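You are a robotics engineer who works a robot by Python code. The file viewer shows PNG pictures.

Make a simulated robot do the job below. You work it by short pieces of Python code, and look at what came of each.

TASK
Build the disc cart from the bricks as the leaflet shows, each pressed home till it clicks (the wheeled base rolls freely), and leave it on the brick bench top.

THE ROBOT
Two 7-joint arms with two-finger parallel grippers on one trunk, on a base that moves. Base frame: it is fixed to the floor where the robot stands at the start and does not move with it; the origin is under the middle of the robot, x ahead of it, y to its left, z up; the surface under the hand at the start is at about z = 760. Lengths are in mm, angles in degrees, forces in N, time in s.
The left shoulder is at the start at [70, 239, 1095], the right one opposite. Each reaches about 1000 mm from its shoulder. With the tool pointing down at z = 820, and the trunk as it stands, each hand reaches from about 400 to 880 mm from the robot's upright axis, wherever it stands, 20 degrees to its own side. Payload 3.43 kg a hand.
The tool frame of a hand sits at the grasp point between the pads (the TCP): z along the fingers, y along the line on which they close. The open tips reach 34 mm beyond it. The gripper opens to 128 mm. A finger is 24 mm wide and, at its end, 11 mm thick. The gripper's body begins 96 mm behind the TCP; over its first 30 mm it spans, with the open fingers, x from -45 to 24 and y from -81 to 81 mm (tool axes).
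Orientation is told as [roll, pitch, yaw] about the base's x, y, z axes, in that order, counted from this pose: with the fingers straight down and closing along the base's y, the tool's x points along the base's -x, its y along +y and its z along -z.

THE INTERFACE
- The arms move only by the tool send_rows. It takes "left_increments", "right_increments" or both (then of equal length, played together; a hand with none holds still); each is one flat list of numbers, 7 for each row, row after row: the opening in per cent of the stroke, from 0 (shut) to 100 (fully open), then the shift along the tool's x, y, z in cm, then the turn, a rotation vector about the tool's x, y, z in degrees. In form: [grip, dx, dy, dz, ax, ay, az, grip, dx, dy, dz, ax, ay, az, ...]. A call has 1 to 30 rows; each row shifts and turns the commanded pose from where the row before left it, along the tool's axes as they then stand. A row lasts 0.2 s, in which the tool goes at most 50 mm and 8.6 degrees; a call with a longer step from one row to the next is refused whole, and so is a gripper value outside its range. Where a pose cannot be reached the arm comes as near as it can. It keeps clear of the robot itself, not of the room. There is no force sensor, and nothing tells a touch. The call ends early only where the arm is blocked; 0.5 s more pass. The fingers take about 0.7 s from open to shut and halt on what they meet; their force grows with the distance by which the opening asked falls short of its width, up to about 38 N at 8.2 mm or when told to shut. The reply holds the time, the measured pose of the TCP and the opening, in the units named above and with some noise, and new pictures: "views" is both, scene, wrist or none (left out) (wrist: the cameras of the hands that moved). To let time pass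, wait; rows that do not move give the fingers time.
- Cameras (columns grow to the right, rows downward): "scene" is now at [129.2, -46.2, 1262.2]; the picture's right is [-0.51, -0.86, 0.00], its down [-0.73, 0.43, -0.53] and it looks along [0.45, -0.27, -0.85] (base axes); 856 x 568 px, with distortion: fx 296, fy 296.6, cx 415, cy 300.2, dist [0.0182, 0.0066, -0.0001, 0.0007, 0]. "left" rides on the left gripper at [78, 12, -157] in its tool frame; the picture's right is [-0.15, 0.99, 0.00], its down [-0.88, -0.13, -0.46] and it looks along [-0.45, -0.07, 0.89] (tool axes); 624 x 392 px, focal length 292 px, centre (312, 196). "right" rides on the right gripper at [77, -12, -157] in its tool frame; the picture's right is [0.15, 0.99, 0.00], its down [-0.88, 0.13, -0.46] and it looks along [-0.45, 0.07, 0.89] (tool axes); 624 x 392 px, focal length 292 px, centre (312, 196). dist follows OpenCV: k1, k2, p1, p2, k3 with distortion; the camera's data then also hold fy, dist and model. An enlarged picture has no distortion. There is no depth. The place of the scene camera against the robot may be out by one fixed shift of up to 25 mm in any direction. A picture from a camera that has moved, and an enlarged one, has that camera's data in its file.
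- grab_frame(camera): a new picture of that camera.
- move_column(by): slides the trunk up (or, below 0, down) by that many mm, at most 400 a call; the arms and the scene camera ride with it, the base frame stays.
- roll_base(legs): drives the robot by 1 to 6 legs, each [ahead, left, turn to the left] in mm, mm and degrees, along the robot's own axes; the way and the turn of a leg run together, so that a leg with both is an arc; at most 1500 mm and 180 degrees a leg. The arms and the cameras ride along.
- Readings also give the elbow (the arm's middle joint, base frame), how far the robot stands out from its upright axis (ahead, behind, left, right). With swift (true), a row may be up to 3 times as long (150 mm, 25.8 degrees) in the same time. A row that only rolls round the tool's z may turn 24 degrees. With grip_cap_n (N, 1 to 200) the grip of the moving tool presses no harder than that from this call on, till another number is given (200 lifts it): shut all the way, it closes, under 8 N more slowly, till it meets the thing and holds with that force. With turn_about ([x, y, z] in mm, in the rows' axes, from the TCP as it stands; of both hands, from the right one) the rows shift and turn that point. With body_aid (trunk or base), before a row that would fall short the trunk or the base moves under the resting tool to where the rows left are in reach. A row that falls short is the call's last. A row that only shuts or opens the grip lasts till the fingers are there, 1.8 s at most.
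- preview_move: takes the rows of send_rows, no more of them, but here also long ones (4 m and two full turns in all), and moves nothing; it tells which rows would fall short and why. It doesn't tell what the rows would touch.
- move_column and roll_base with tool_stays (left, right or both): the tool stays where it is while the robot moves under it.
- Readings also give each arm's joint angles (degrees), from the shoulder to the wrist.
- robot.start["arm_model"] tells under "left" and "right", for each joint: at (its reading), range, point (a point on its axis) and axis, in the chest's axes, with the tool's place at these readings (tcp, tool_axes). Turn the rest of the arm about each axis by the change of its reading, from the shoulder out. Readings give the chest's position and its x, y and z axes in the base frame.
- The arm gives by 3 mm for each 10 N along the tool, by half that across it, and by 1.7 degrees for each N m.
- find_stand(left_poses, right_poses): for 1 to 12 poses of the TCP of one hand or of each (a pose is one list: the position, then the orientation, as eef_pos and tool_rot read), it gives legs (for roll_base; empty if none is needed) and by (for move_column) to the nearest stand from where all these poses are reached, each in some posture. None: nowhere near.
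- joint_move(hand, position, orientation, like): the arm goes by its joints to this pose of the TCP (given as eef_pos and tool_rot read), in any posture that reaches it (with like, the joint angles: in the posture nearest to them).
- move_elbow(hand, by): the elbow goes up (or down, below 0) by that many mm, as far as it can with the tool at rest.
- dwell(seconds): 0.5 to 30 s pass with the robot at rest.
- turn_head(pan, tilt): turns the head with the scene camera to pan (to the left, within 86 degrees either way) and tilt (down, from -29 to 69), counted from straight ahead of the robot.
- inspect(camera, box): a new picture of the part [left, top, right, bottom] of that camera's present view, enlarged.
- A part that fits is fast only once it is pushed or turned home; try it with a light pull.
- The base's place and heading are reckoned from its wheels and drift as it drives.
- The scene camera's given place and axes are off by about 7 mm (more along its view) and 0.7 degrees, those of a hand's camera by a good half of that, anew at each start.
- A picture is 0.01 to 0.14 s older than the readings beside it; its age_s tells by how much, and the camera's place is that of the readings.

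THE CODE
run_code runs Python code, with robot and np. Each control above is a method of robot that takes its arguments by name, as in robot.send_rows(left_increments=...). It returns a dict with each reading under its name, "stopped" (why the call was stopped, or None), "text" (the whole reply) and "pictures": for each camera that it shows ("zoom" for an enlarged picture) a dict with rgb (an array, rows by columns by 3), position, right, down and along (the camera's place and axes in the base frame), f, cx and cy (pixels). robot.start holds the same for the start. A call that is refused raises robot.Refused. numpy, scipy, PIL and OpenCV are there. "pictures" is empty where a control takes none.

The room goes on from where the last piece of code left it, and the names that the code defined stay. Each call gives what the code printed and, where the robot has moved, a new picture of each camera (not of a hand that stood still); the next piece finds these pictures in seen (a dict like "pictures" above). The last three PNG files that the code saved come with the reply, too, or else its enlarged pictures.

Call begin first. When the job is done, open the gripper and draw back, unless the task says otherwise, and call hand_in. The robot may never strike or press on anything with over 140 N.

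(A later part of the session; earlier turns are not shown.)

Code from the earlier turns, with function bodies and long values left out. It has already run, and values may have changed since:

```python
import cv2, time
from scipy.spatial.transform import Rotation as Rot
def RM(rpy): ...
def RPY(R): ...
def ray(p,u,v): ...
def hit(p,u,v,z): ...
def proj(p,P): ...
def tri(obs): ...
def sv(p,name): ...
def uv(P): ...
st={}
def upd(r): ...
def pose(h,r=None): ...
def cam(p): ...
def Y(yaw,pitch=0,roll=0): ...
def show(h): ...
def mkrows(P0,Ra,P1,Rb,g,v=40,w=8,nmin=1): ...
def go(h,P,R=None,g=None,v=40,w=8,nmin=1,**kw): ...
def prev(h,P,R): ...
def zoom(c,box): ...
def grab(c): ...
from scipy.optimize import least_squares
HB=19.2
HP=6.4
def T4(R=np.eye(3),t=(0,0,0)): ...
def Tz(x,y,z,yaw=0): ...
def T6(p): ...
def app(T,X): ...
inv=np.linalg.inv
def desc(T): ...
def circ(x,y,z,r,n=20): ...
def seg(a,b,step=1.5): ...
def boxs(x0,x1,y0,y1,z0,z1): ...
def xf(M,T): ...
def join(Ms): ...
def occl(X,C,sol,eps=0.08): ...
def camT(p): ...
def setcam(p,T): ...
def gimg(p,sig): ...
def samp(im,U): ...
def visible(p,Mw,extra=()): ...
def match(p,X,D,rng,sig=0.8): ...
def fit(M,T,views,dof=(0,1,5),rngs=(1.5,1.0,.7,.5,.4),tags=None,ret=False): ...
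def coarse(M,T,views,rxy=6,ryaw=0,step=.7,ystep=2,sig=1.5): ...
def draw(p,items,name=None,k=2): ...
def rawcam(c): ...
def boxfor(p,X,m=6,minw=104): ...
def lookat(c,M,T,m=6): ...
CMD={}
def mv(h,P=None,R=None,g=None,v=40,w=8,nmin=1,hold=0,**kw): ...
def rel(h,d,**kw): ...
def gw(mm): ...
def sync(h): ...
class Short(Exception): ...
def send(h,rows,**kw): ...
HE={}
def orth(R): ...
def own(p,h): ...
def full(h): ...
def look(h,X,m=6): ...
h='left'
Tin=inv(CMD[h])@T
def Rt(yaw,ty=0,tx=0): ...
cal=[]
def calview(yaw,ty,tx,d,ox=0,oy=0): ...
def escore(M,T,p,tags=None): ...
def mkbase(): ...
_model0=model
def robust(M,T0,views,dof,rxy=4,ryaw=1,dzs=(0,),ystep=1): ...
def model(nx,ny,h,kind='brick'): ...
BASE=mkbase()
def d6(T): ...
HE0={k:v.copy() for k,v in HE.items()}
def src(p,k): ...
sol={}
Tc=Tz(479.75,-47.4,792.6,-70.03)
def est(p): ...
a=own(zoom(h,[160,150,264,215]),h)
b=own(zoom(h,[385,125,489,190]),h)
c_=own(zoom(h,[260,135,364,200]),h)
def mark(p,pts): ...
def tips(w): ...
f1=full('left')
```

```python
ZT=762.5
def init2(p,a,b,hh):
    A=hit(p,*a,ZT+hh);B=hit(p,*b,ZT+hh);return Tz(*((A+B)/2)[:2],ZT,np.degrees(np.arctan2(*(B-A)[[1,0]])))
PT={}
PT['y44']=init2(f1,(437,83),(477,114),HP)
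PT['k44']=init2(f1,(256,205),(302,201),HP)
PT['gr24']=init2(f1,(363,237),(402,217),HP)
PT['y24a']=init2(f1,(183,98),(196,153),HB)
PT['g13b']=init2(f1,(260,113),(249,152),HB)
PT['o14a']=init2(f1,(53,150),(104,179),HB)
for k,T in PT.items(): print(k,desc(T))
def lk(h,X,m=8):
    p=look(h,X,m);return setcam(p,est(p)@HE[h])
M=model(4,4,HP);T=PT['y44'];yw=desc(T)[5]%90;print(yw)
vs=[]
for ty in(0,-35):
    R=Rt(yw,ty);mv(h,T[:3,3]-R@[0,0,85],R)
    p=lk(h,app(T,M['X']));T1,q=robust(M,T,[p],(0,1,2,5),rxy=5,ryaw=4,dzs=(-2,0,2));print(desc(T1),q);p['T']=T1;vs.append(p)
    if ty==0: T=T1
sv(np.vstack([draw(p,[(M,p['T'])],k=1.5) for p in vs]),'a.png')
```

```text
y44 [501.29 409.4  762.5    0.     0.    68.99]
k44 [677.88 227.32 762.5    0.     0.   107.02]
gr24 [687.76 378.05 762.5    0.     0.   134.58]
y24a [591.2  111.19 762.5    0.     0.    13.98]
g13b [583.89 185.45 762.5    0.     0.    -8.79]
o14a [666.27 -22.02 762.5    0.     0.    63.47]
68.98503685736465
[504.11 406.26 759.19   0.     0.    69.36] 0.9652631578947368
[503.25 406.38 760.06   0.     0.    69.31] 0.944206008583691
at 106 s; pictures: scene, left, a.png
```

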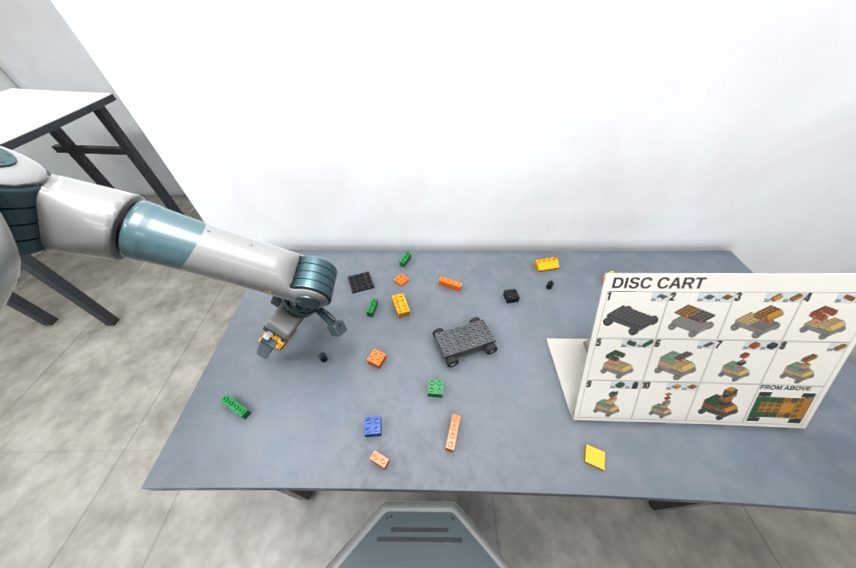

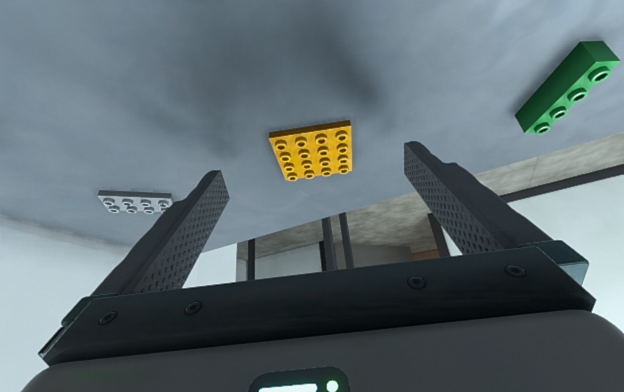

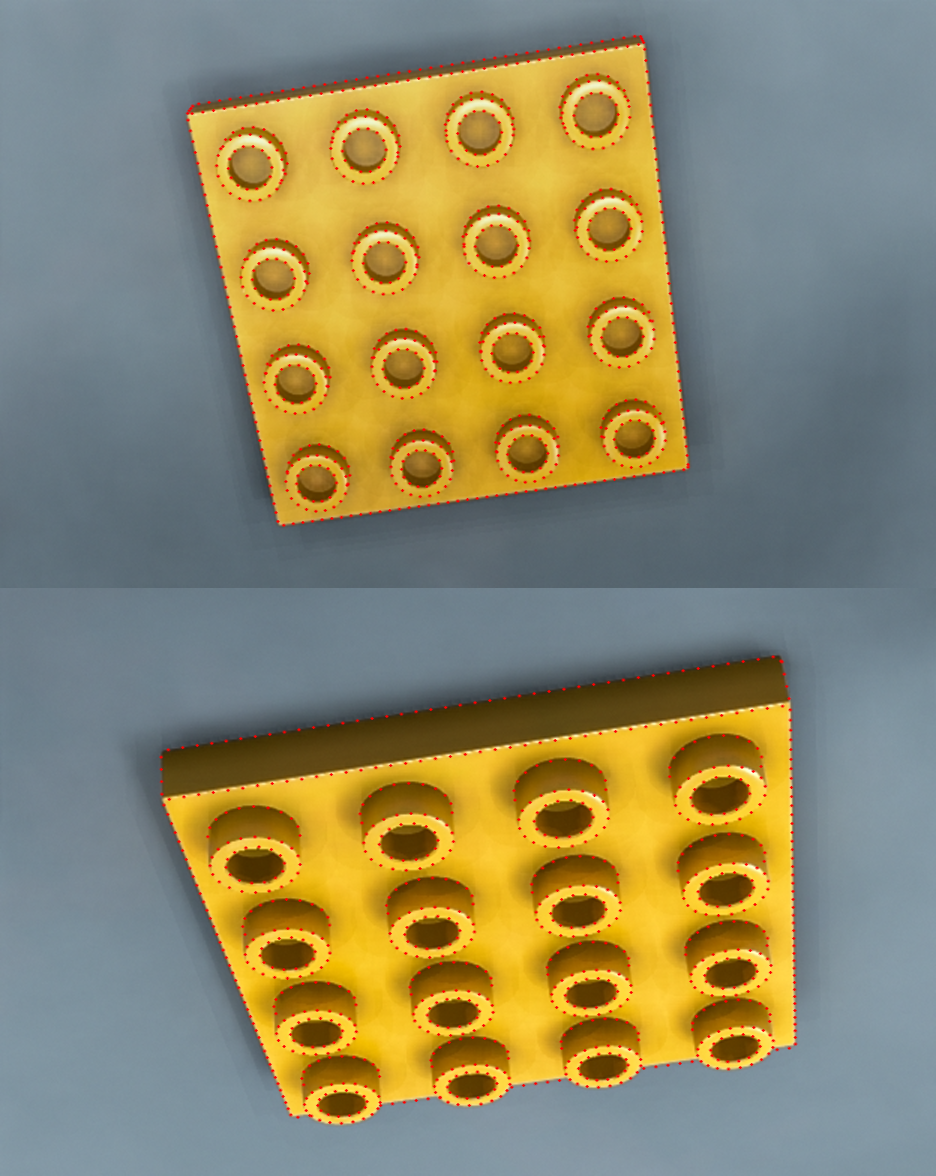

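```python
ZT=759.7
for k in PT: PT[k][2,3]=ZT
PT['y44']=Tz(503.7,406.3,ZT,69.35)
MOD=dict(y44=model(4,4,HP),k44=model(4,4,HP),gr24=model(4,2,HP),y24a=model(4,2,HB),y24b=model(4,2,HB),g13a=model(3,1,HB),g13b=model(3,1,HB),g14=model(4,1,HB),
 o14a=model(4,1,HB),o14b=model(4,1,HB),o12=model(2,1,HB),o22=model(2,2,HB),k22=model(2,2,HB),g22=model(2,2,HB),o22p=model(2,2,HP),tile=model(2,2,HP,'tile'),r1=model(1,1,HB,'round'),r2=model(1,1,HB,'round'),slope=model(2,4,HB,'slope'))
HT={k:(HP if k in('y44','k44','gr24','o22p','tile') else HB) for k in MOD}
def fingers(Tt,w):
    o=[(Tt,boxs(-45,26,-95,95,-130,-94))]
    for s in(-1,1):
        for (x,t,z0,z1) in((12.6,12.3,-96,34.3),(15,25,-96,6)):
            y0,y1=sorted((s*(w/2+.4),s*(w/2+t)));o.append((Tt,boxs(-x,x,y0,y1,z0,z1)))
    return o
def lc(h,X,m=8):
    """view placed at commanded position with measured orientation"""
    p=look(h,X,m);Tt=T4(p['eef'][:3,:3],p['cmd'][:3,3]);p['Tt']=Tt;p['occ']=fingers(Tt,p['w']);return setcam(p,Tt@HE[h])
def yawof(h='left'):
    y=RPY(CMD[h][:3,:3])[2];return y+360 if y<-100 else y
def travel(P,yaw,zs=905,h='left',g=None):
    P0=CMD[h][:3,3].copy();y0=yawof(h);P=np.array(P,float);zs=max(zs,P[2])
    if P0[2]<zs-1: mv(h,[P0[0],P0[1],zs],Y(y0),v=25)
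    P0=CMD[h][:3,3].copy();n=1 if abs(yaw-y0)<150 else 2
    for i in range(1,n+1): mv(h,P0+(np.array([P[0],P[1],zs])-P0)*i/n,Y(y0+(yaw-y0)*i/n),g=g)
    if P[2]<zs: mv(h,P,v=25)
def yaw_(T): return np.degrees(np.arctan2(T[1,0],T[0,0]))
def wrap(a,lo=-180): return (a-lo)%360+lo
def hover(name,yaw,w,ox=0,rxy=7,ryaw=6,zs=905):
    """yaw: approx tool yaw; returns refined part pose. ox: part offset along tool x"""
    global pk
    h='left';M=MOD[name];T=PT[name];dy=wrap(yaw-yaw_(T));dy=round(dy/90)*90 if name[0]!='r' else dy
    yw=lambda T:yaw+wrap(yaw_(T)+dy-yaw)
    dof=(0,1,5) if name[0]!='r' else (0,1)
    if name[0]=='r': ryaw=0
    travel([*(T[:3,3]-Y(yw(T))@[ox,0,0])[:2],ZT+34+55],yw(T),zs,g=gw(max(w,60)))
    p=lc(h,app(T,M['X']),14);T,q=robust(M,T,[p],dof,rxy=rxy,ryaw=ryaw,ystep=2);print('far',desc(T)[[0,1,2,5]],round(q,2))
    mv(h,[*(T[:3,3]-Y(yw(T))@[ox,0,0])[:2],ZT+34+HT[name]+10],Y(yw(T)),g=gw(w),v=15,hold=1)
    p=lc(h,app(T,M['X']),8);T,q=robust(M,T,[p],dof,rxy=3,ryaw=min(2,ryaw));Tf,qf=fit(M,T,[p],dof=dof+(2,),rngs=(.6,.4,.3))
    print('near',desc(T)[[0,1,2,5]],round(q,2),'free z',desc(Tf)[[0,1,2,5]],round(qf,2),'est z shift',round(est(p)[2,3]-p['cmd'][2,3],2))
    PT[name]=T;pk=dict(name=name,yaw=yw(T),ox=ox,p=p,T=T,Tf=Tf,dz=est(p)[2,3]-p['cmd'][2,3])
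    draw(p,[(M,T)],'a.png',k=1)
def take(tip,cap=200,lift=20):
    global Th,held
    h='left';name=pk['name'];T=pk['T'];M=MOD[name];R=Y(pk['yaw'])
    P=T[:3,3]-R@[pk['ox'],0,0];P[2]=ZT+34+tip-pk['dz']
    mv(h,P+[0,0,4],R,v=8);mv(h,P,v=2)
    dof=(0,1,2,5) if name[0]!='r' else (0,1,2)
    mv(h,g=0,hold=5,grip_cap_n=15);w1=st['left_width'];mv(h,g=0,hold=2,grip_cap_n=cap);print('width',w1,st['left_width'])
    Th=inv(T4(R,P+[0,0,pk['dz']]))@T;held=name
    rel(h,[0,0,lift],v=8)
    return seehold()
def seehold(dof=None):
    global Th
    h='left';M=MOD[held];dof=dof or ((0,1,2,5) if held[0]!='r' else (0,1))
    p=lc(h,app(CMD[h]@Th,M['X']),6);T,q=robust(M,p['Tt']@Th,[p],dof,rxy=2.5,ryaw=0 if held[0]=='r' else 1)
    T6_,q6=fit(M,T,[p],dof=range(6) if held[0]!='r' else (0,1,2),rngs=(.5,.4,.3))
    print('expected',desc(Th),'\nheld',desc(inv(p['Tt'])@T),round(q,2),'\n6dof',desc(inv(p['Tt'])@T6_),round(q6,2))
    Th=inv(p['Tt'])@T;draw(p,[(M,T)],'a.png',k=1);return p
mv(h,[503,406,860],Y(69))
hover('y44',69,84)
p=take(1.0)
```

```text
far [503.58 407.91 759.7   69.34] 0.55
near [503.19 407.77 759.7   69.36] 0.72 free z [502.93 407.3  761.17  69.37] 0.97 est z shift -0.44
width 63.0 62.6
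expected [  -0.    0.   35. -180.    0. -180.] 
held [  2.26   0.06  34.23 180.     0.   179.96] 0.96 
6dof [   2.3     0.07   34.17 -179.92   -0.11  179.95] 0.96
at 119 s; pictures: scene, left, a.png
```

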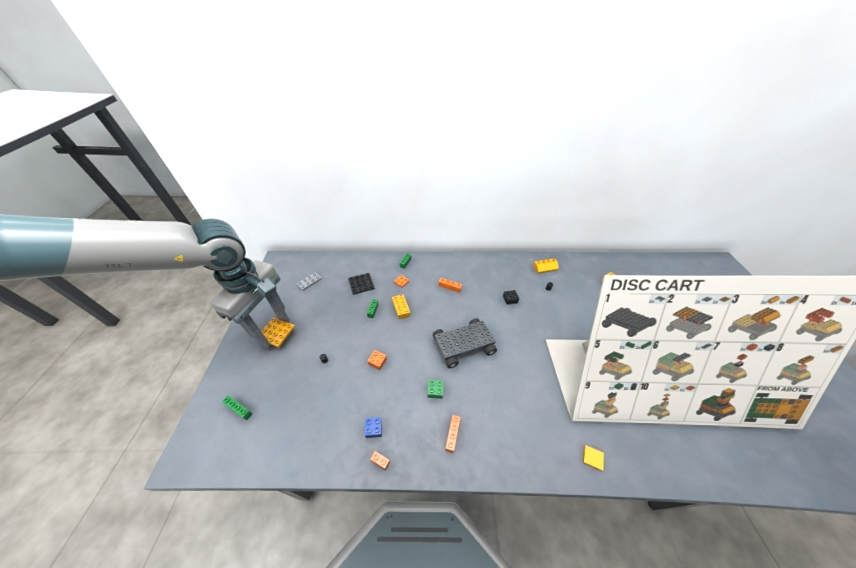

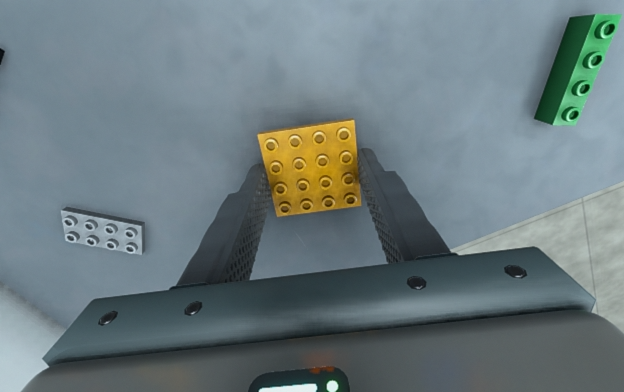

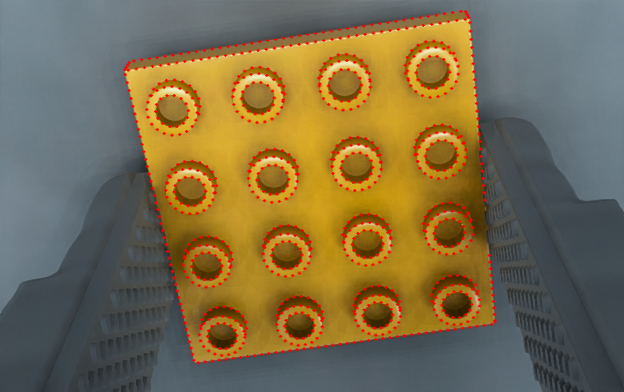

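```python
def cell(i,j): return (i-3.5)*16,(j-1.5)*16
Z1=HP;Z2=HP+HB;Z3=Z2+HB;ZG=Z2+HP
TG=dict(y44=Tz(-32,0,0),k44=Tz(32,0,0),y24a=Tz(16,0,Z1,90),slope=Tz(48,0,Z1),o12=Tz(-56,0,Z1,90),o14a=Tz(-32,24,Z1),o14b=Tz(-32,-24,Z1),
 g14=Tz(-56,0,Z2,90),g13a=Tz(-24,24,Z2),g13b=Tz(-24,-24,Z2),gr24=Tz(16,0,Z2,90),k22=Tz(16,0,ZG),o22=Tz(16,0,ZG+HB),y24b=Tz(16,0,ZG+2*HB,90),
 g22=Tz(16,0,ZG+3*HB),r1=Tz(24,24,ZG+3*HB),r2=Tz(24,-24,ZG+3*HB),o22p=Tz(16,0,ZG+4*HB),tile=Tz(16,0,ZG+4*HB+HP))
done=[]
def ASM(names=None): return join([BASE]+[xf(MOD[n],TG[n]) for n in (done if names is None else names)])
def symm(name,Trel):
    """target pose in cart frame, turned by the part's symmetry to be nearest Trel"""
    T=TG[name];d=wrap(yaw_(Trel)-yaw_(T))
    if name[0]=='r': return T@Tz(0,0,0,d)
    s=360 if name=='slope' else 90 if name in('y44','k44','k22','o22','g22','o22p','tile') else 180
    return T@Tz(0,0,0,round(d/s)*s)
def measure(rxy=0,refit=True,dzs=(0,),pic=None,cdof=(0,1,2,5)):
    global Tc,Th,pm,err
    h='left';A=ASM();M=MOD[held]
    p=lc(h,np.vstack([app(Tc,A['X']),app(CMD[h]@Th,M['X'])]),3+rxy);fo=p['occ'];Tp=p['Tt']@Th
    if refit:
        Tp,qh=fit(M,Tp,[p],dof=hdof(),rngs=(.8,.5,.35));Th=inv(p['Tt'])@Tp
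    else: qh=0
    p['occ']=fo+xf(M,Tp)['sol']
    if rxy: Tc,q=robust(A,Tc,[p],cdof,rxy=rxy,ryaw=1,dzs=dzs)
    else: Tc,q=robust(A,Tc,[p],cdof,rxy=2,ryaw=0,dzs=dzs)
    p['occ']=fo;pm=p;Trel=inv(Tc)@Tp;Tt=symm(held,Trel)
    err=np.r_[Trel[:3,3]-Tt[:3,3],wrap(yaw_(Trel)-yaw_(Tt))]
    print('err',err,'q %.2f %.2f'%(q,qh),'Tc',desc(Tc)[[0,1,2,5] if len(cdof)<6 else slice(6)],'Th',desc(Th)[[0,1,2,5]])
    if pic: draw(p,[(A,Tc),(M,Tp)],pic,k=1.5)
    return err
def hdof(): return (0,1) if held[0]=='r' else (0,1,2,5)
def correct(want,**kw):
    h='left';d=np.r_[want,0]-err;Rz=Rot.from_euler('z',d[3],degrees=True).as_matrix()
    pp=app(CMD[h],Th[:3,3]);P=pp+Rz@(CMD[h][:3,3]-pp)+Tc[:3,:3]@d[:3]
    mv(h,P,Rz@CMD[h][:3,:3],**dict(dict(v=6),**kw))
def carry(yaw,dz,off=(0,0),zs=905):
    yaw=yaw_(Tc)+yaw
    Tw=Tc@TG[held];P=Tw[:3,3]+Tc[:3,:3]@[*off,dz]-Y(yaw)@Th[:3,3]
    travel(P,yaw,max(zs,P[2]))
carry(180,16)
measure(rxy=5,dzs=(-2,0,2))
for i in range(3):
    correct([0,0,10]);measure()
for d in([.5,0,0],[.5,0,0],[-.5,0,0],[-.5,0,0],[0,.5,0],[0,.5,0],[0,-.5,0],[0,-.5,0],[0,0,-1],[0,0,-1]):
    rel(h,Tc[:3,:3]@d);print(d,end=' ');measure(pic='a.png')
```

```text
err [ 0.21  0.77 13.36  0.3 ] q 0.62 0.84 Tc [478.91 -47.36 795.22 -69.93] Th [  2.26   0.08  34.24 179.93]
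err [-0.24 -0.25 11.56 -0.17] q 0.64 0.84 Tc [479.42 -47.53 793.71 -70.19] Th [  2.24   0.04  34.2  179.96]
err [-0.46 -0.34 10.49 -0.24] q 0.63 0.85 Tc [479.93 -47.82 793.18 -70.11] Th [  2.22   0.04  34.24 179.95]
err [-0.58 -0.36 10.49  0.15] q 0.64 0.85 Tc [480.4  -48.2  792.68 -70.  ] Th [  2.22   0.04  34.25 179.95]
[0.5, 0, 0] err [ 0.24  0.12 10.43  0.28] q 0.62 0.86 Tc [479.82 -48.05 792.71 -70.03] Th [  2.2    0.04  34.28 179.95]
[0.5, 0, 0] err [0.67 0.96 9.41 0.29] q 0.64 0.85 Tc [479.07 -48.48 793.78 -70.04] Th [  2.22   0.04  34.24 179.96]
[-0.5, 0, 0] err [0.67 1.02 9.37 0.26] q 0.64 0.85 Tc [478.9  -47.99 793.77 -70.03] Th [  2.2    0.04  34.28 179.96]
[-0.5, 0, 0] err [0.36 0.12 9.41 0.28] q 0.64 0.85 Tc [479.69 -47.54 793.81 -70.04] Th [  2.23   0.04  34.21 179.95]
[0, 0.5, 0] err [-0.61  1.17  9.24  0.3 ] q 0.62 0.85 Tc [479.44 -48.66 793.89 -70.06] Th [  2.24   0.03  34.29 179.96]
[0, 0.5, 0] err [-0.62  1.28  9.39  0.32] q 0.63 0.84 Tc [479.84 -48.49 793.75 -70.08] Th [  2.2    0.04  34.29 179.96]
[0, -0.5, 0] err [ 0.19  1.71 10.14  0.28] q 0.65 0.85 Tc [478.63 -48.01 793.02 -70.05] Th [  2.21   0.04  34.26 179.97]
[0, -0.5, 0] err [0.11 1.03 9.42 0.25] q 0.65 0.84 Tc [478.92 -48.08 793.76 -70.01] Th [  2.23   0.05  34.24 179.96]
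[0, 0, -1] err [0.63 0.43 8.36 0.26] q 0.64 0.86 Tc [479.29 -47.38 793.8  -70.01] Th [  2.22   0.06  34.28 179.95]
[0, 0, -1] err [-0.03  0.68  7.51  0.27] q 0.64 0.84 Tc [479.3  -48.07 793.64 -70.01] Th [  2.21   0.04  34.28 179.95]
at 131 s; pictures: scene, left, a.png
```

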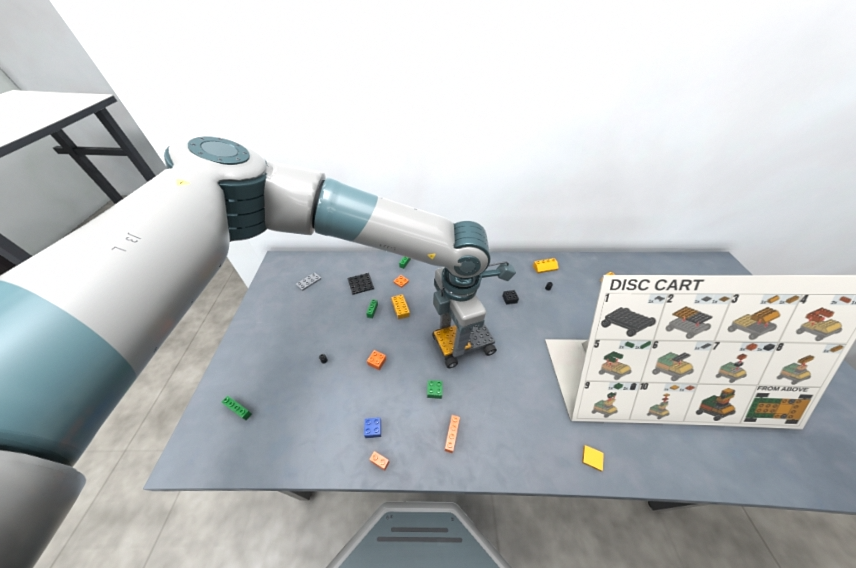

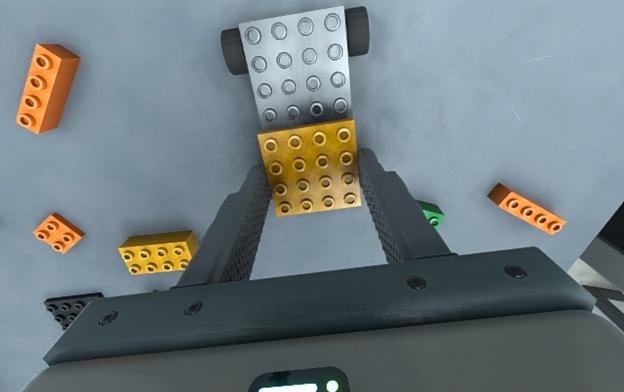

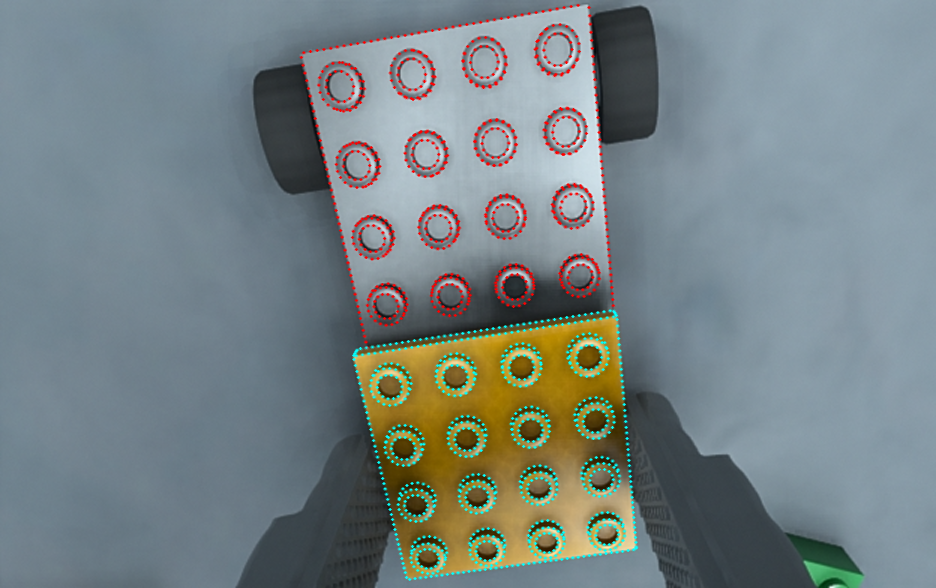

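```python
def servo(want,tol=.3,n=8,ztol=.8,ytol=.35,gain=.8):
    want=np.array(want,float)
    for i in range(n):
        e=err[:3]-want
        if max(abs(e[:2]))<tol and abs(e[2])<ztol and abs(err[3])<ytol: return True
        k=1 if np.linalg.norm(e)>2 else gain
        yw=err[3];
        if abs(yw)<.2: err[3]=0
        correct(err[:3]-k*e);measure()
    return False
print(servo([0,0,6]))
zc0=CMD[h][2,3]-err[2]
for i in range(6):
    rel(h,[0,0,-1.5]);print('cmd dz %.1f'%(CMD[h][2,3]-zc0),end=' ');measure(pic='a.png')
    if max(abs(err[:2]))>1.2: break
show(h)
```

```text
err [0.26 0.03 5.58 0.27] q 0.65 0.84 Tc [479.32 -47.77 794.35 -70.02] Th [  2.2    0.03  34.29 179.95]
True
cmd dz 4.1 err [0.03 0.01 3.7  0.01] q 0.64 0.82 Tc [479.34 -47.91 794.63 -69.94] Th [  2.17   0.06  34.38 179.93]
cmd dz 2.6 err [ 0.04 -0.02  3.69  0.02] q 0.66 0.82 Tc [479.21 -47.94 793.15 -70.16] Th [  2.16   0.03  34.38 179.94]
cmd dz 1.1 err [ 0.04 -0.05  3.6   0.05] q 0.65 0.83 Tc [479.22 -47.93 791.74 -70.2 ] Th [  2.16   0.03  34.37 179.95]
cmd dz -0.4 err [ 0.04 -0.06  3.64  0.06] q 0.65 0.81 Tc [479.29 -47.9  790.18 -70.2 ] Th [  2.16   0.03  34.39 179.94]
cmd dz -1.9 err [ 0.03 -0.06  3.47  0.06] q 0.66 0.82 Tc [479.31 -47.97 788.85 -70.2 ] Th [  2.15   0.02  34.39 179.94]
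cmd dz -3.4 err [ 0.04 -0.06  3.44  0.06] q 0.65 0.82 Tc [479.31 -47.96 787.39 -70.2 ] Th [  2.16   0.02  34.38 179.94]
left P [468.3  -15.36 829.6 ] rpy [ -0.2   0.  109.8] w 62.6 q [87.2, 4.8, -109.7, 95.5, -95.4, 70.4, 21.9] elb [ 441.94  305.58 1182.7 ]
at 135 s; pictures: scene, left, a.png
```

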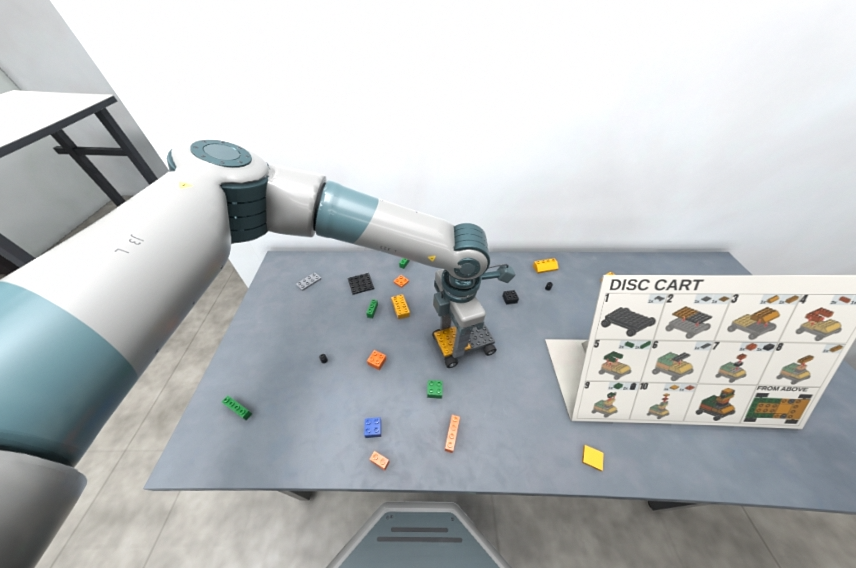

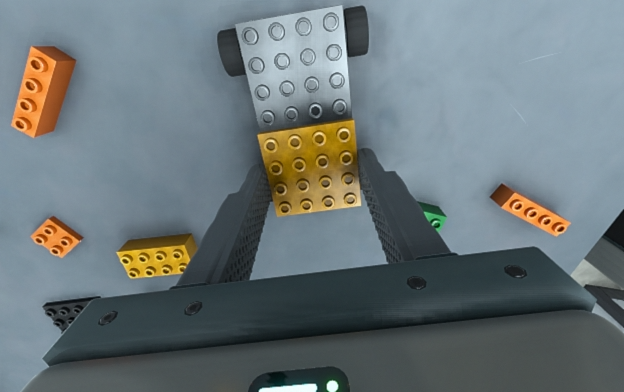

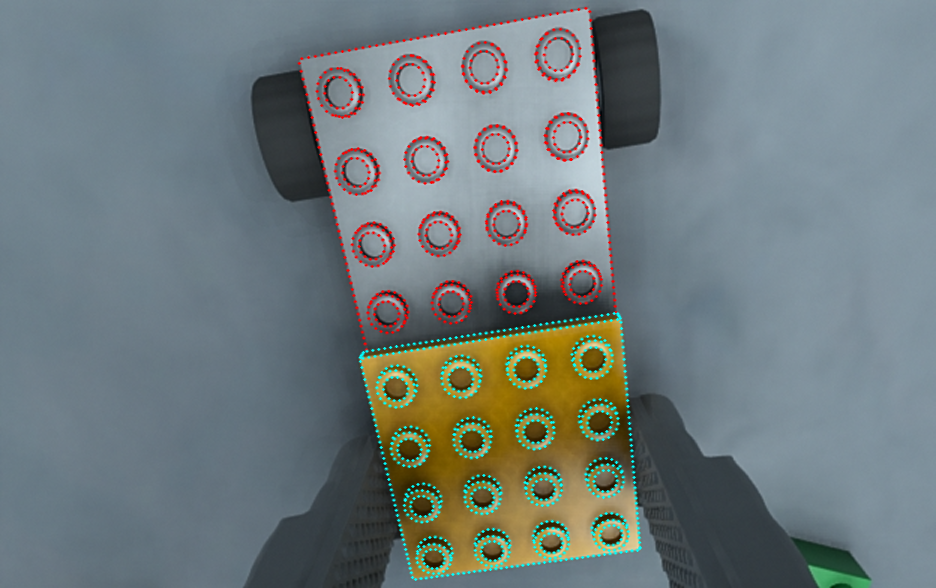

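```python
zc0=CMD[h][2,3]-err[2]+(793.4-Tc[2,3])
for i in range(9):
    rel(h,[0,0,-1.5]);Tc[2,3]-=1.4;print('over %.1f'%(793.4-Tc[2,3]),end=' ');measure(pic='a.png',dzs=(0,1.5,3))
    if err[2]<.6 or Th[2,3]<33: break
show(h)
```

```text
over 7.4 err [ 0.05 -0.02  3.42  0.03] q 0.65 0.83 Tc [479.29 -47.97 785.93 -70.18] Th [  2.17   0.02  34.36 179.94]
over 8.9 err [ 0.02 -0.01  3.23  0.01] q 0.64 0.82 Tc [479.43 -48.   784.62 -70.15] Th [  2.16   0.02  34.38 179.94]
over 10.2 err [ 0.01 -0.03  3.14  0.01] q 0.65 0.82 Tc [479.45 -48.01 783.2  -70.15] Th [  2.16   0.03  34.38 179.94]
over 11.6 err [ 0.02 -0.04  3.08  0.01] q 0.65 0.83 Tc [479.47 -48.05 781.76 -70.15] Th [  2.15   0.03  34.39 179.94]
over 13.0 err [ 0.03 -0.08  3.07  0.05] q 0.66 0.82 Tc [479.49 -48.03 780.26 -70.19] Th [  2.15   0.02  34.39 179.94]
over 14.5 err [ 0.04 -0.06  2.96  0.02] q 0.66 0.81 Tc [479.5  -48.1  778.92 -70.16] Th [  2.17   0.03  34.35 179.94]
over 15.9 err [ 0.07 -0.09  3.09  0.04] q 0.66 0.81 Tc [479.45 -48.09 777.3  -70.18] Th [  2.17   0.03  34.34 179.94]
over 17.5 err [ 0.04 -0.04  2.88  0.01] q 0.65 0.82 Tc [479.46 -48.16 776.03 -70.15] Th [  2.16   0.02  34.32 179.94]
over 18.8 err [ 0.04 -0.01  2.76 -0.04] q 0.66 0.80 Tc [479.52 -48.23 775.28 -70.2 ] Th [  2.19  -0.01  33.7  179.93]
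left P [468.77 -19.02 828.8 ] rpy [ -0.4   0.5 109.7] w 63.2 q [86.8, 4.6, -109.7, 94.7, -95.7, 70.1, 21.4] elb [ 440.61  303.08 1179.2 ]
at 140 s; pictures: scene, left, a.png
```

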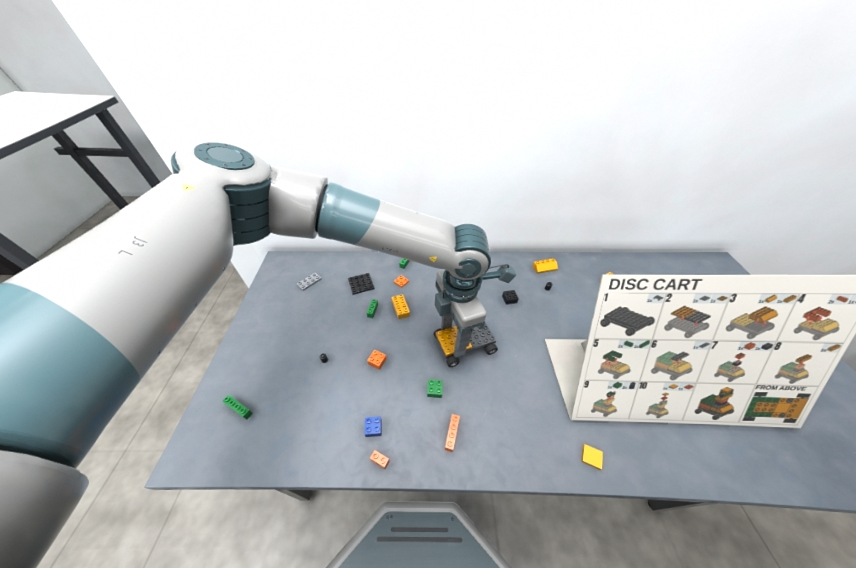

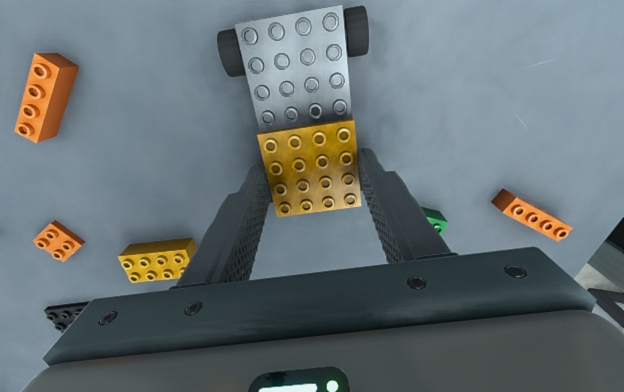

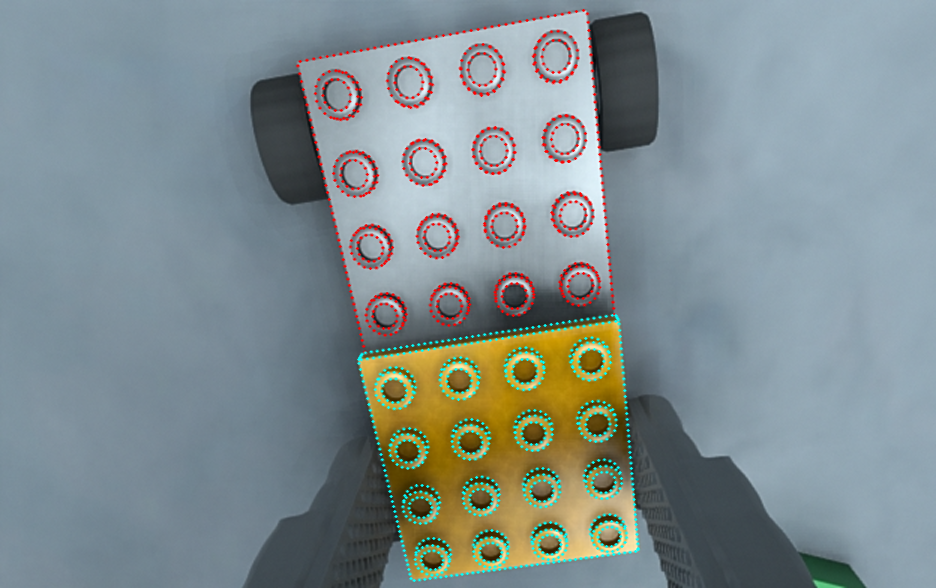

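```python
rel(h,[0,0,15],v=3);Tc[2,3]+=14.5;measure(dzs=(-1.5,0,1.5))
mv(h,g=gw(80),hold=3)
rel(h,[0,0,25],v=8);Tc[2,3]=793.4
def check(name,pic='a.png',rxy=4,dzs=(-1.5,0,1.5),pz=(0,1.5,3.5),six=True,names=None):
    """free part on the cart: fit cart and part separately in one view"""
    global Tc,pm,err
    h='left';A=ASM([n for n in (done if names is None else names) if n!=name]);M=MOD[name]
    p=lc(h,app(Tc,join([A,xf(M,TG[name])])['X']),3+rxy);fo=p['occ']
    p['occ']=fo+xf(M,Tc@TG[name]@Tz(0,0,2))['sol'];Tc,q=robust(A,Tc,[p],(0,1,2,5),rxy=rxy,ryaw=1,dzs=dzs)
    p['occ']=fo+xf(A,Tc@Tz(0,0,-.2))['sol'];rd=name[0]=='r'
    Tp,qh=robust(M,Tc@TG[name],[p],(0,1,2) if rd else range(6) if six else (0,1,2,5),rxy=1.5,ryaw=0,dzs=pz)
    p['occ']=fo;pm=p;Tr=inv(Tc)@Tp;e=np.r_[Tr[:3,3]-TG[name][:3,3],desc(Tr@inv(TG[name]))[3:]];err=e[[0,1,2,5]]
    print(name,'off',e,'q %.2f %.2f'%(q,qh),'Tc',desc(Tc)[[0,1,2,5]])
    if pic: draw(p,[(A,Tc),(M,Tp)],pic,k=1.5)
    return e
check('y44')
```

```text
err [ 0.02 -0.    2.7  -0.06] q 0.66 0.80 Tc [479.49 -48.28 790.66 -70.17] Th [  2.21   0.03  33.38 179.93]
y44 off [ 0.26 -0.06  3.38  0.24 -0.57 -0.  ] q 0.62 0.81 Tc [480.99 -47.53 792.67 -70.08]
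at 144 s; pictures: scene, left, a.png
```

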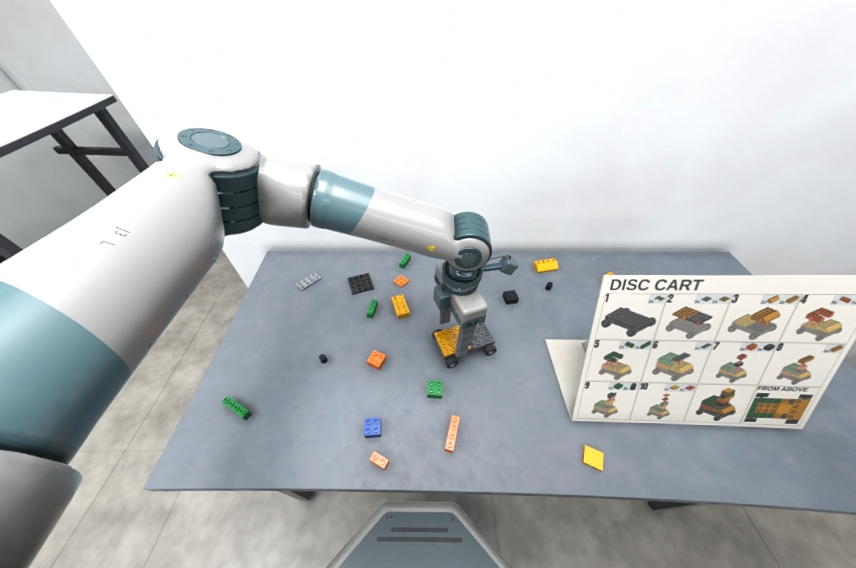

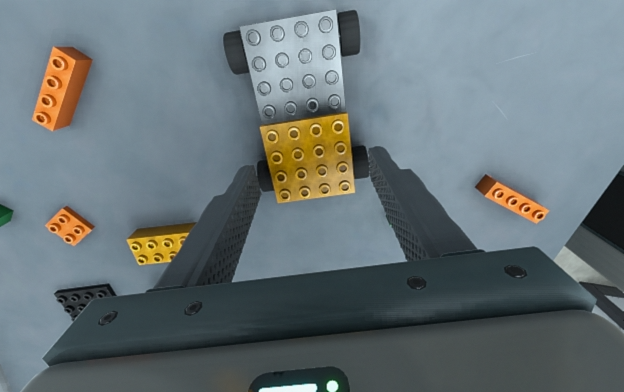

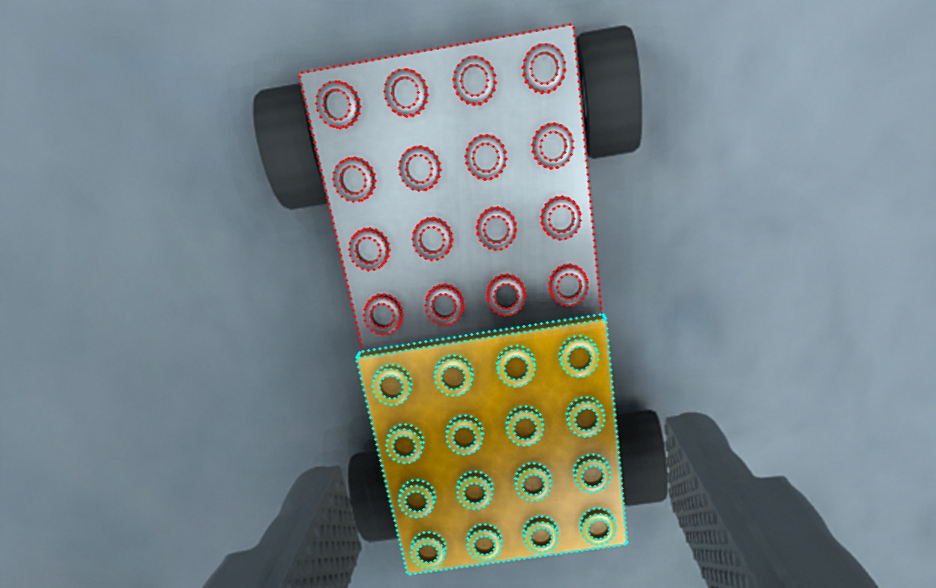

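```python
def pressup(name,at=None,yaw=None,gap=6):
    """shut fingertips just above the part; at: cart xy"""
    global zcontact,zc_ref
    h='left';at=TG[name][:2,3] if at is None else at
    top=TG[name][2,3]+HT[name]+(0 if name=='tile' else 4)
    P=app(Tc,np.array([*at,top+34]));R=CMD[h][:3,:3] if yaw is None else Y(yaw_(Tc)+yaw)
    if CMD[h][2,3]<P[2]+gap+3: rel(h,[0,0,P[2]+gap+3-CMD[h][2,3]],v=8)
    mv(h,P+[0,0,gap+3],R,g=0,v=10,hold=4)
    zcontact=P[2];zc_ref=Tc[2,3]
def pressto(name,over,v=3,**kw):
    """command the tips 'over' mm below the seated part's top"""
    h='left';P=CMD[h][:3,3].copy();P[2]=zcontact-over;mv(h,P,v=v)
    Tc[2,3]=zc_ref-max(0,over+2*0);print('over',over,'eef dz %.1f'%(pose(h)[0][2]-zcontact),end=' ')
    return check(name,dzs=(-3,-1.5,0),**kw)
pressup('y44')
for ov in(0,10,16,19,22,25):
    e=pressto('y44',ov)
    if e[2]<.8: break
```

```text
over 0 eef dz 2.1 y44 off [ 0.22 -0.03  3.42  0.1  -0.23  0.01] q 0.62 0.80 Tc [479.77 -47.94 789.25 -70.01]
over 10 eef dz 2.1 y44 off [ 0.2  -0.01  3.15  0.23 -0.4  -0.02] q 0.63 0.79 Tc [479.98 -48.09 779.51 -69.99]
over 16 eef dz -0.6 y44 off [ 0.22  0.02  0.59  0.22  0.09 -0.01] q 0.64 0.77 Tc [479.85 -47.95 776.18 -69.98]
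at 148 s; pictures: scene, left, a.png
```

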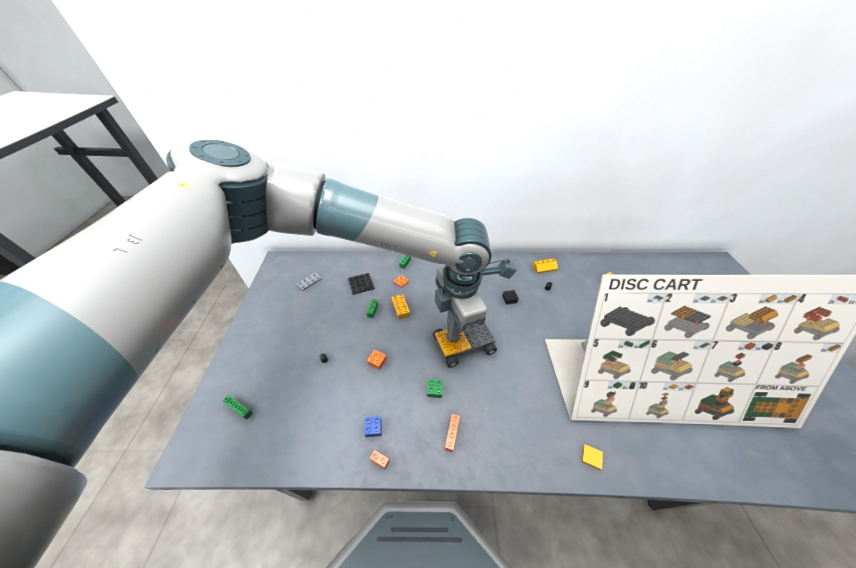

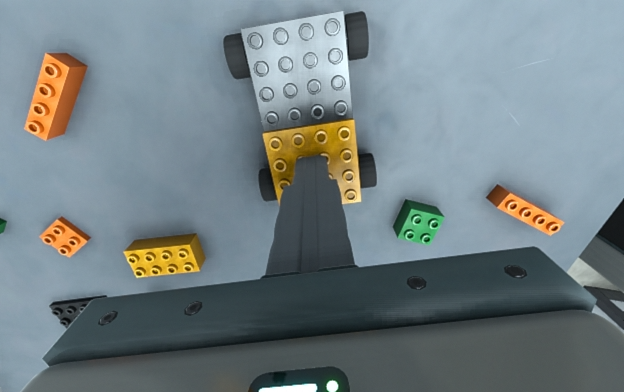

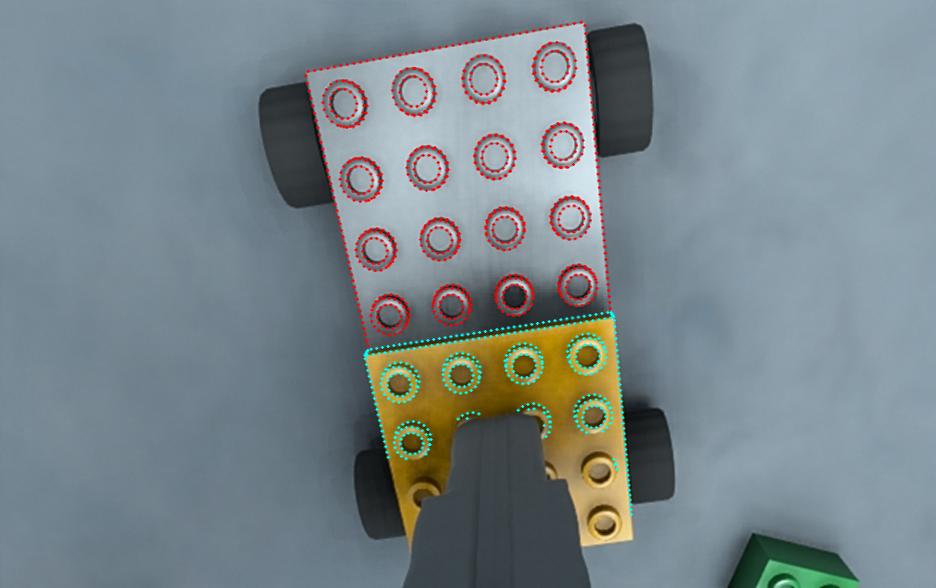

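```python
e=pressto('y44',20)
def liftoff(dz=25):
    P=CMD['left'][:3,3].copy();P[2]=zcontact+3;mv('left',P,v=5);rel('left',[0,0,dz],v=12);Tc[2,3]=zc_ref
liftoff()
done.append('y44')
check('y44')
def oblique(yaw,at,ty=-40,d=95):
    R=Rt(yaw_(Tc)+yaw,ty);P=app(Tc,np.array(at,float))-R@[0,0,d]
    mv('left',[*CMD['left'][:2,3],max(CMD['left'][2,3],P[2]+10)],v=20);mv('left',P,R,g=100)
oblique(90,[-16,0,5])
check('y44',rxy=4)
z_=look(h,app(Tc,np.array([[-64,-32,-5],[10,-32,10.]])),3);sv(z_,'b.png')
```

```text
over 20 eef dz -1.0 y44 off [ 0.24 -0.02  0.63  0.14  0.05  0.03] q 0.65 0.77 Tc [479.86 -47.95 772.2  -69.99]
y44 off [ 0.18 -0.06  0.66 -0.06  0.31  0.08] q 0.64 0.80 Tc [480.16 -47.29 791.63 -70.09]
y44 off [ 0.08  0.21 -0.16  0.08 -0.18 -0.04] q 0.75 0.86 Tc [480.54 -48.27 794.65 -70.03]
at 156 s; pictures: scene, left, a.png, b.png
```

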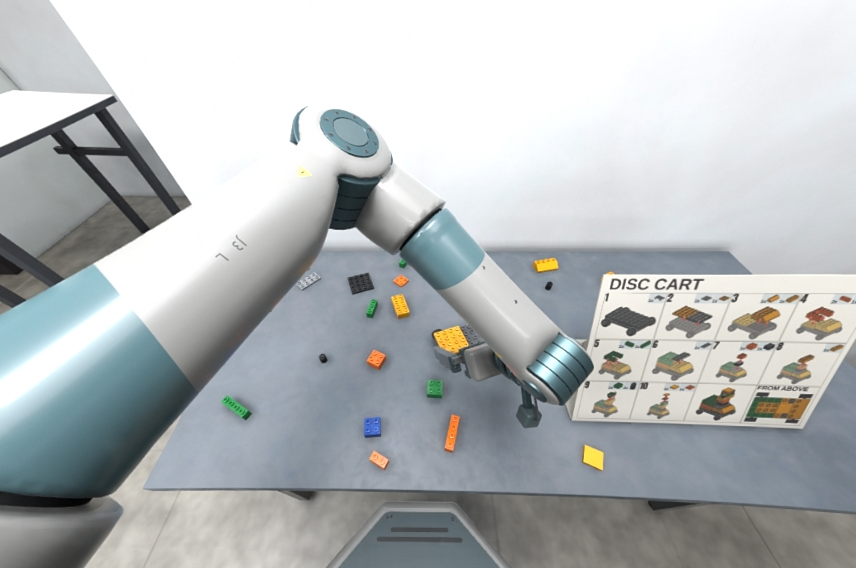

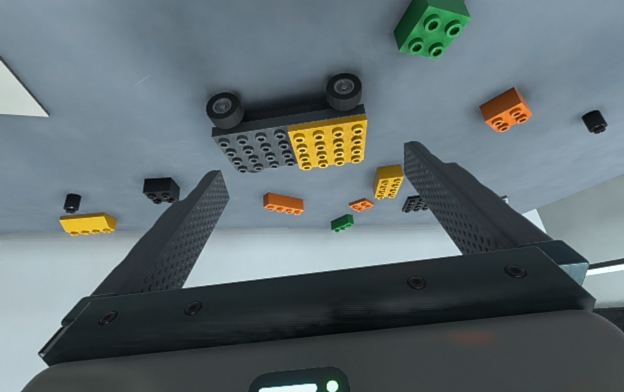

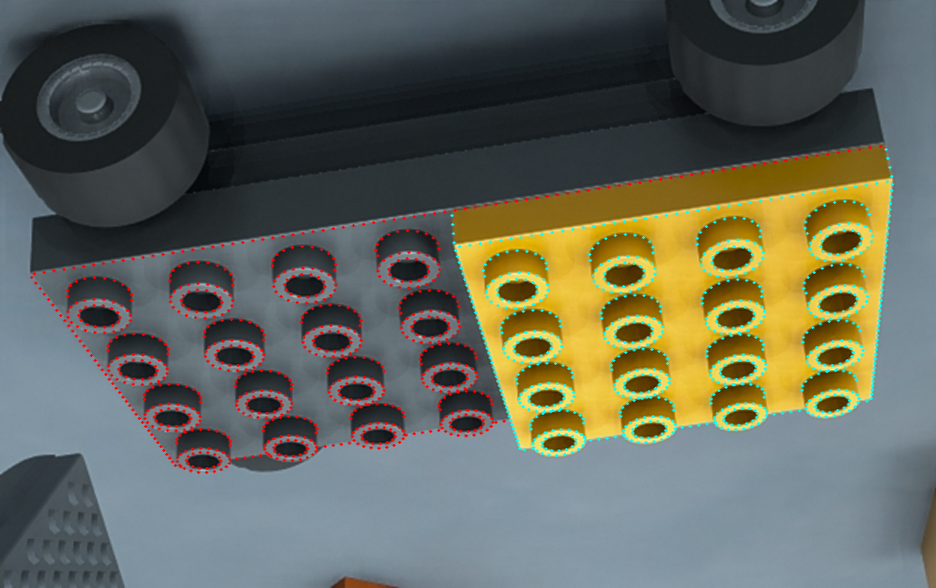

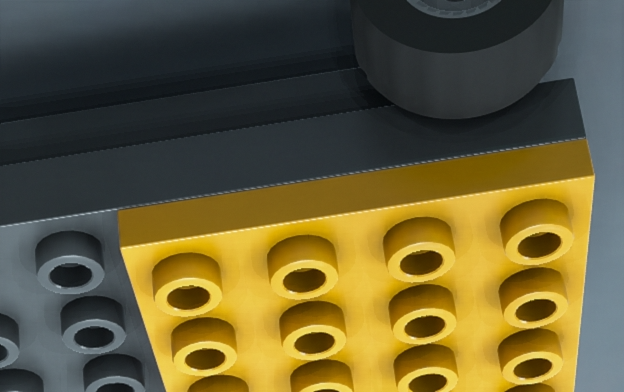

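```python
def upright(z=905):
    h='left';R=CMD[h][:3,:3];yw=np.degrees(np.arctan2(-R[0,1],R[1,1]));P=CMD[h][:3,3].copy();P[2]=max(P[2],z)
    mv(h,P,Y(yw))
upright()
hover('k44',107,78)
p=take(1.2)
```

```text
far [680.91 225.47 759.7  110.48] 0.73
near [679.81 225.61 759.7  110.54] 0.64 free z [679.87 225.02 761.35 110.53] 0.89 est z shift -1.12
width 63.1 62.8
expected [ -0.    0.   35.2 180.    0.  180. ] 
held [  1.8    0.04  34.56 180.     0.   179.9 ] 0.9 
6dof [   1.89    0.09   34.42 -179.69   -0.23  179.85] 0.89
at 168 s; pictures: scene, left, a.png
```

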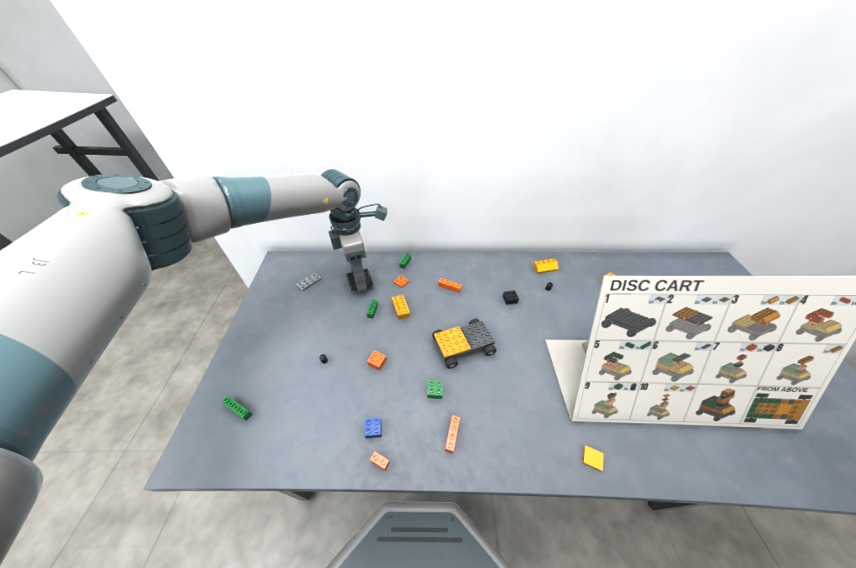

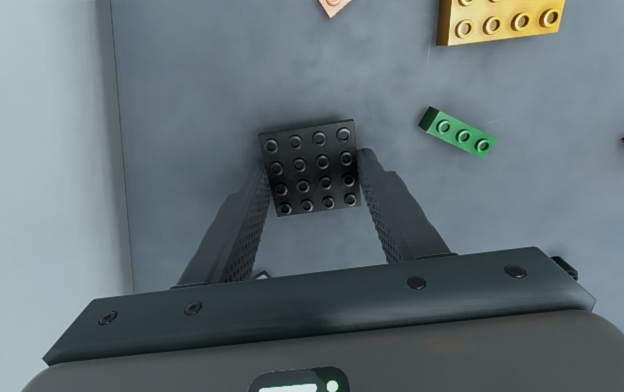

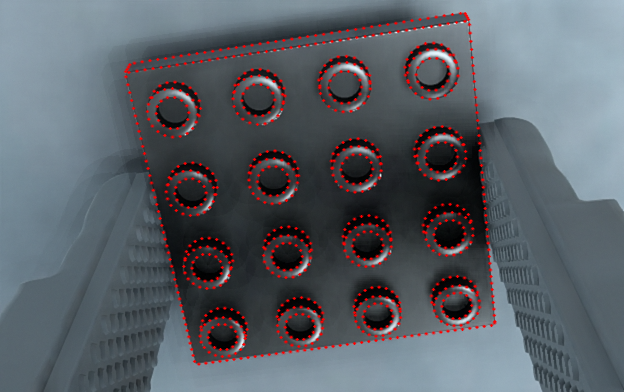

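```python
def down(zcmd,v=2,pic='a.png',**kw):
    """lower so that the commanded gap becomes zcmd (relative to the last free measurement)"""
    h='left';P=CMD[h][:3,3].copy();P[2]=zfree+zcmd;mv(h,P,v=v)
    lo=min(0,zcmd-3.6);hi=min(0,zcmd)
    Tc[2,3]=zc_ref+lo;print('cmd %.1f'%zcmd,end=' ')
    return measure(pic=pic,dzs=sorted({0,(hi-lo)/2,hi-lo}),**kw)
def mark_free():
    global zfree,zc_ref
    zfree=CMD['left'][2,3]-err[2];zc_ref=Tc[2,3]
Tc[2,3]=793
carry(0,20,off=(1,0));show(h)
measure(rxy=5,dzs=(-2,0,2))
print(servo([.5,0,8.5],tol=.35));mark_free()
down(5.3)
```

```text
left P [492.89 -79.41 845.9 ] rpy [ -0.2   0.  -69.8] w 62.8 q [84.1, -2.5, -103.2, 83.0, -94.4, 76.3, -163.1] elb [ 438.86  246.78 1163.8 ]
err [ 1.57  0.89 18.87  0.52] q 0.68 0.71 Tc [479.4  -48.1  793.87 -70.18] Th [  1.77  -0.04  34.81 179.86]
err [ 1.26  0.78  9.81 -0.06] q 0.75 0.74 Tc [478.33 -47.68 792.7  -69.98] Th [  1.77  -0.01  34.68 179.84]
err [ 1.12  0.75  8.71 -0.01] q 0.76 0.74 Tc [477.63 -47.43 792.75 -70.03] Th [  1.78  -0.02  34.68 179.83]
err [ 1.07  0.69  8.32 -0.01] q 0.75 0.74 Tc [476.97 -47.2  792.97 -70.02] Th [  1.78  -0.02  34.68 179.83]
err [-0.09  0.05  8.01  0.03] q 0.77 0.74 Tc [477.33 -47.9  793.28 -70.06] Th [  1.7   -0.02  34.83 179.83]
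err [ 0.26 -0.17  8.18 -0.02] q 0.76 0.73 Tc [477.49 -47.84 793.7  -70.03] Th [  1.82  -0.02  34.64 179.86]
True
cmd 5.3 err [ 0.96 -0.96  5.23 -0.01] q 0.77 0.74 Tc [477.99 -46.93 793.69 -70.01] Th [  1.81  -0.02  34.72 179.82]
at 180 s; pictures: scene, left, a.png
```

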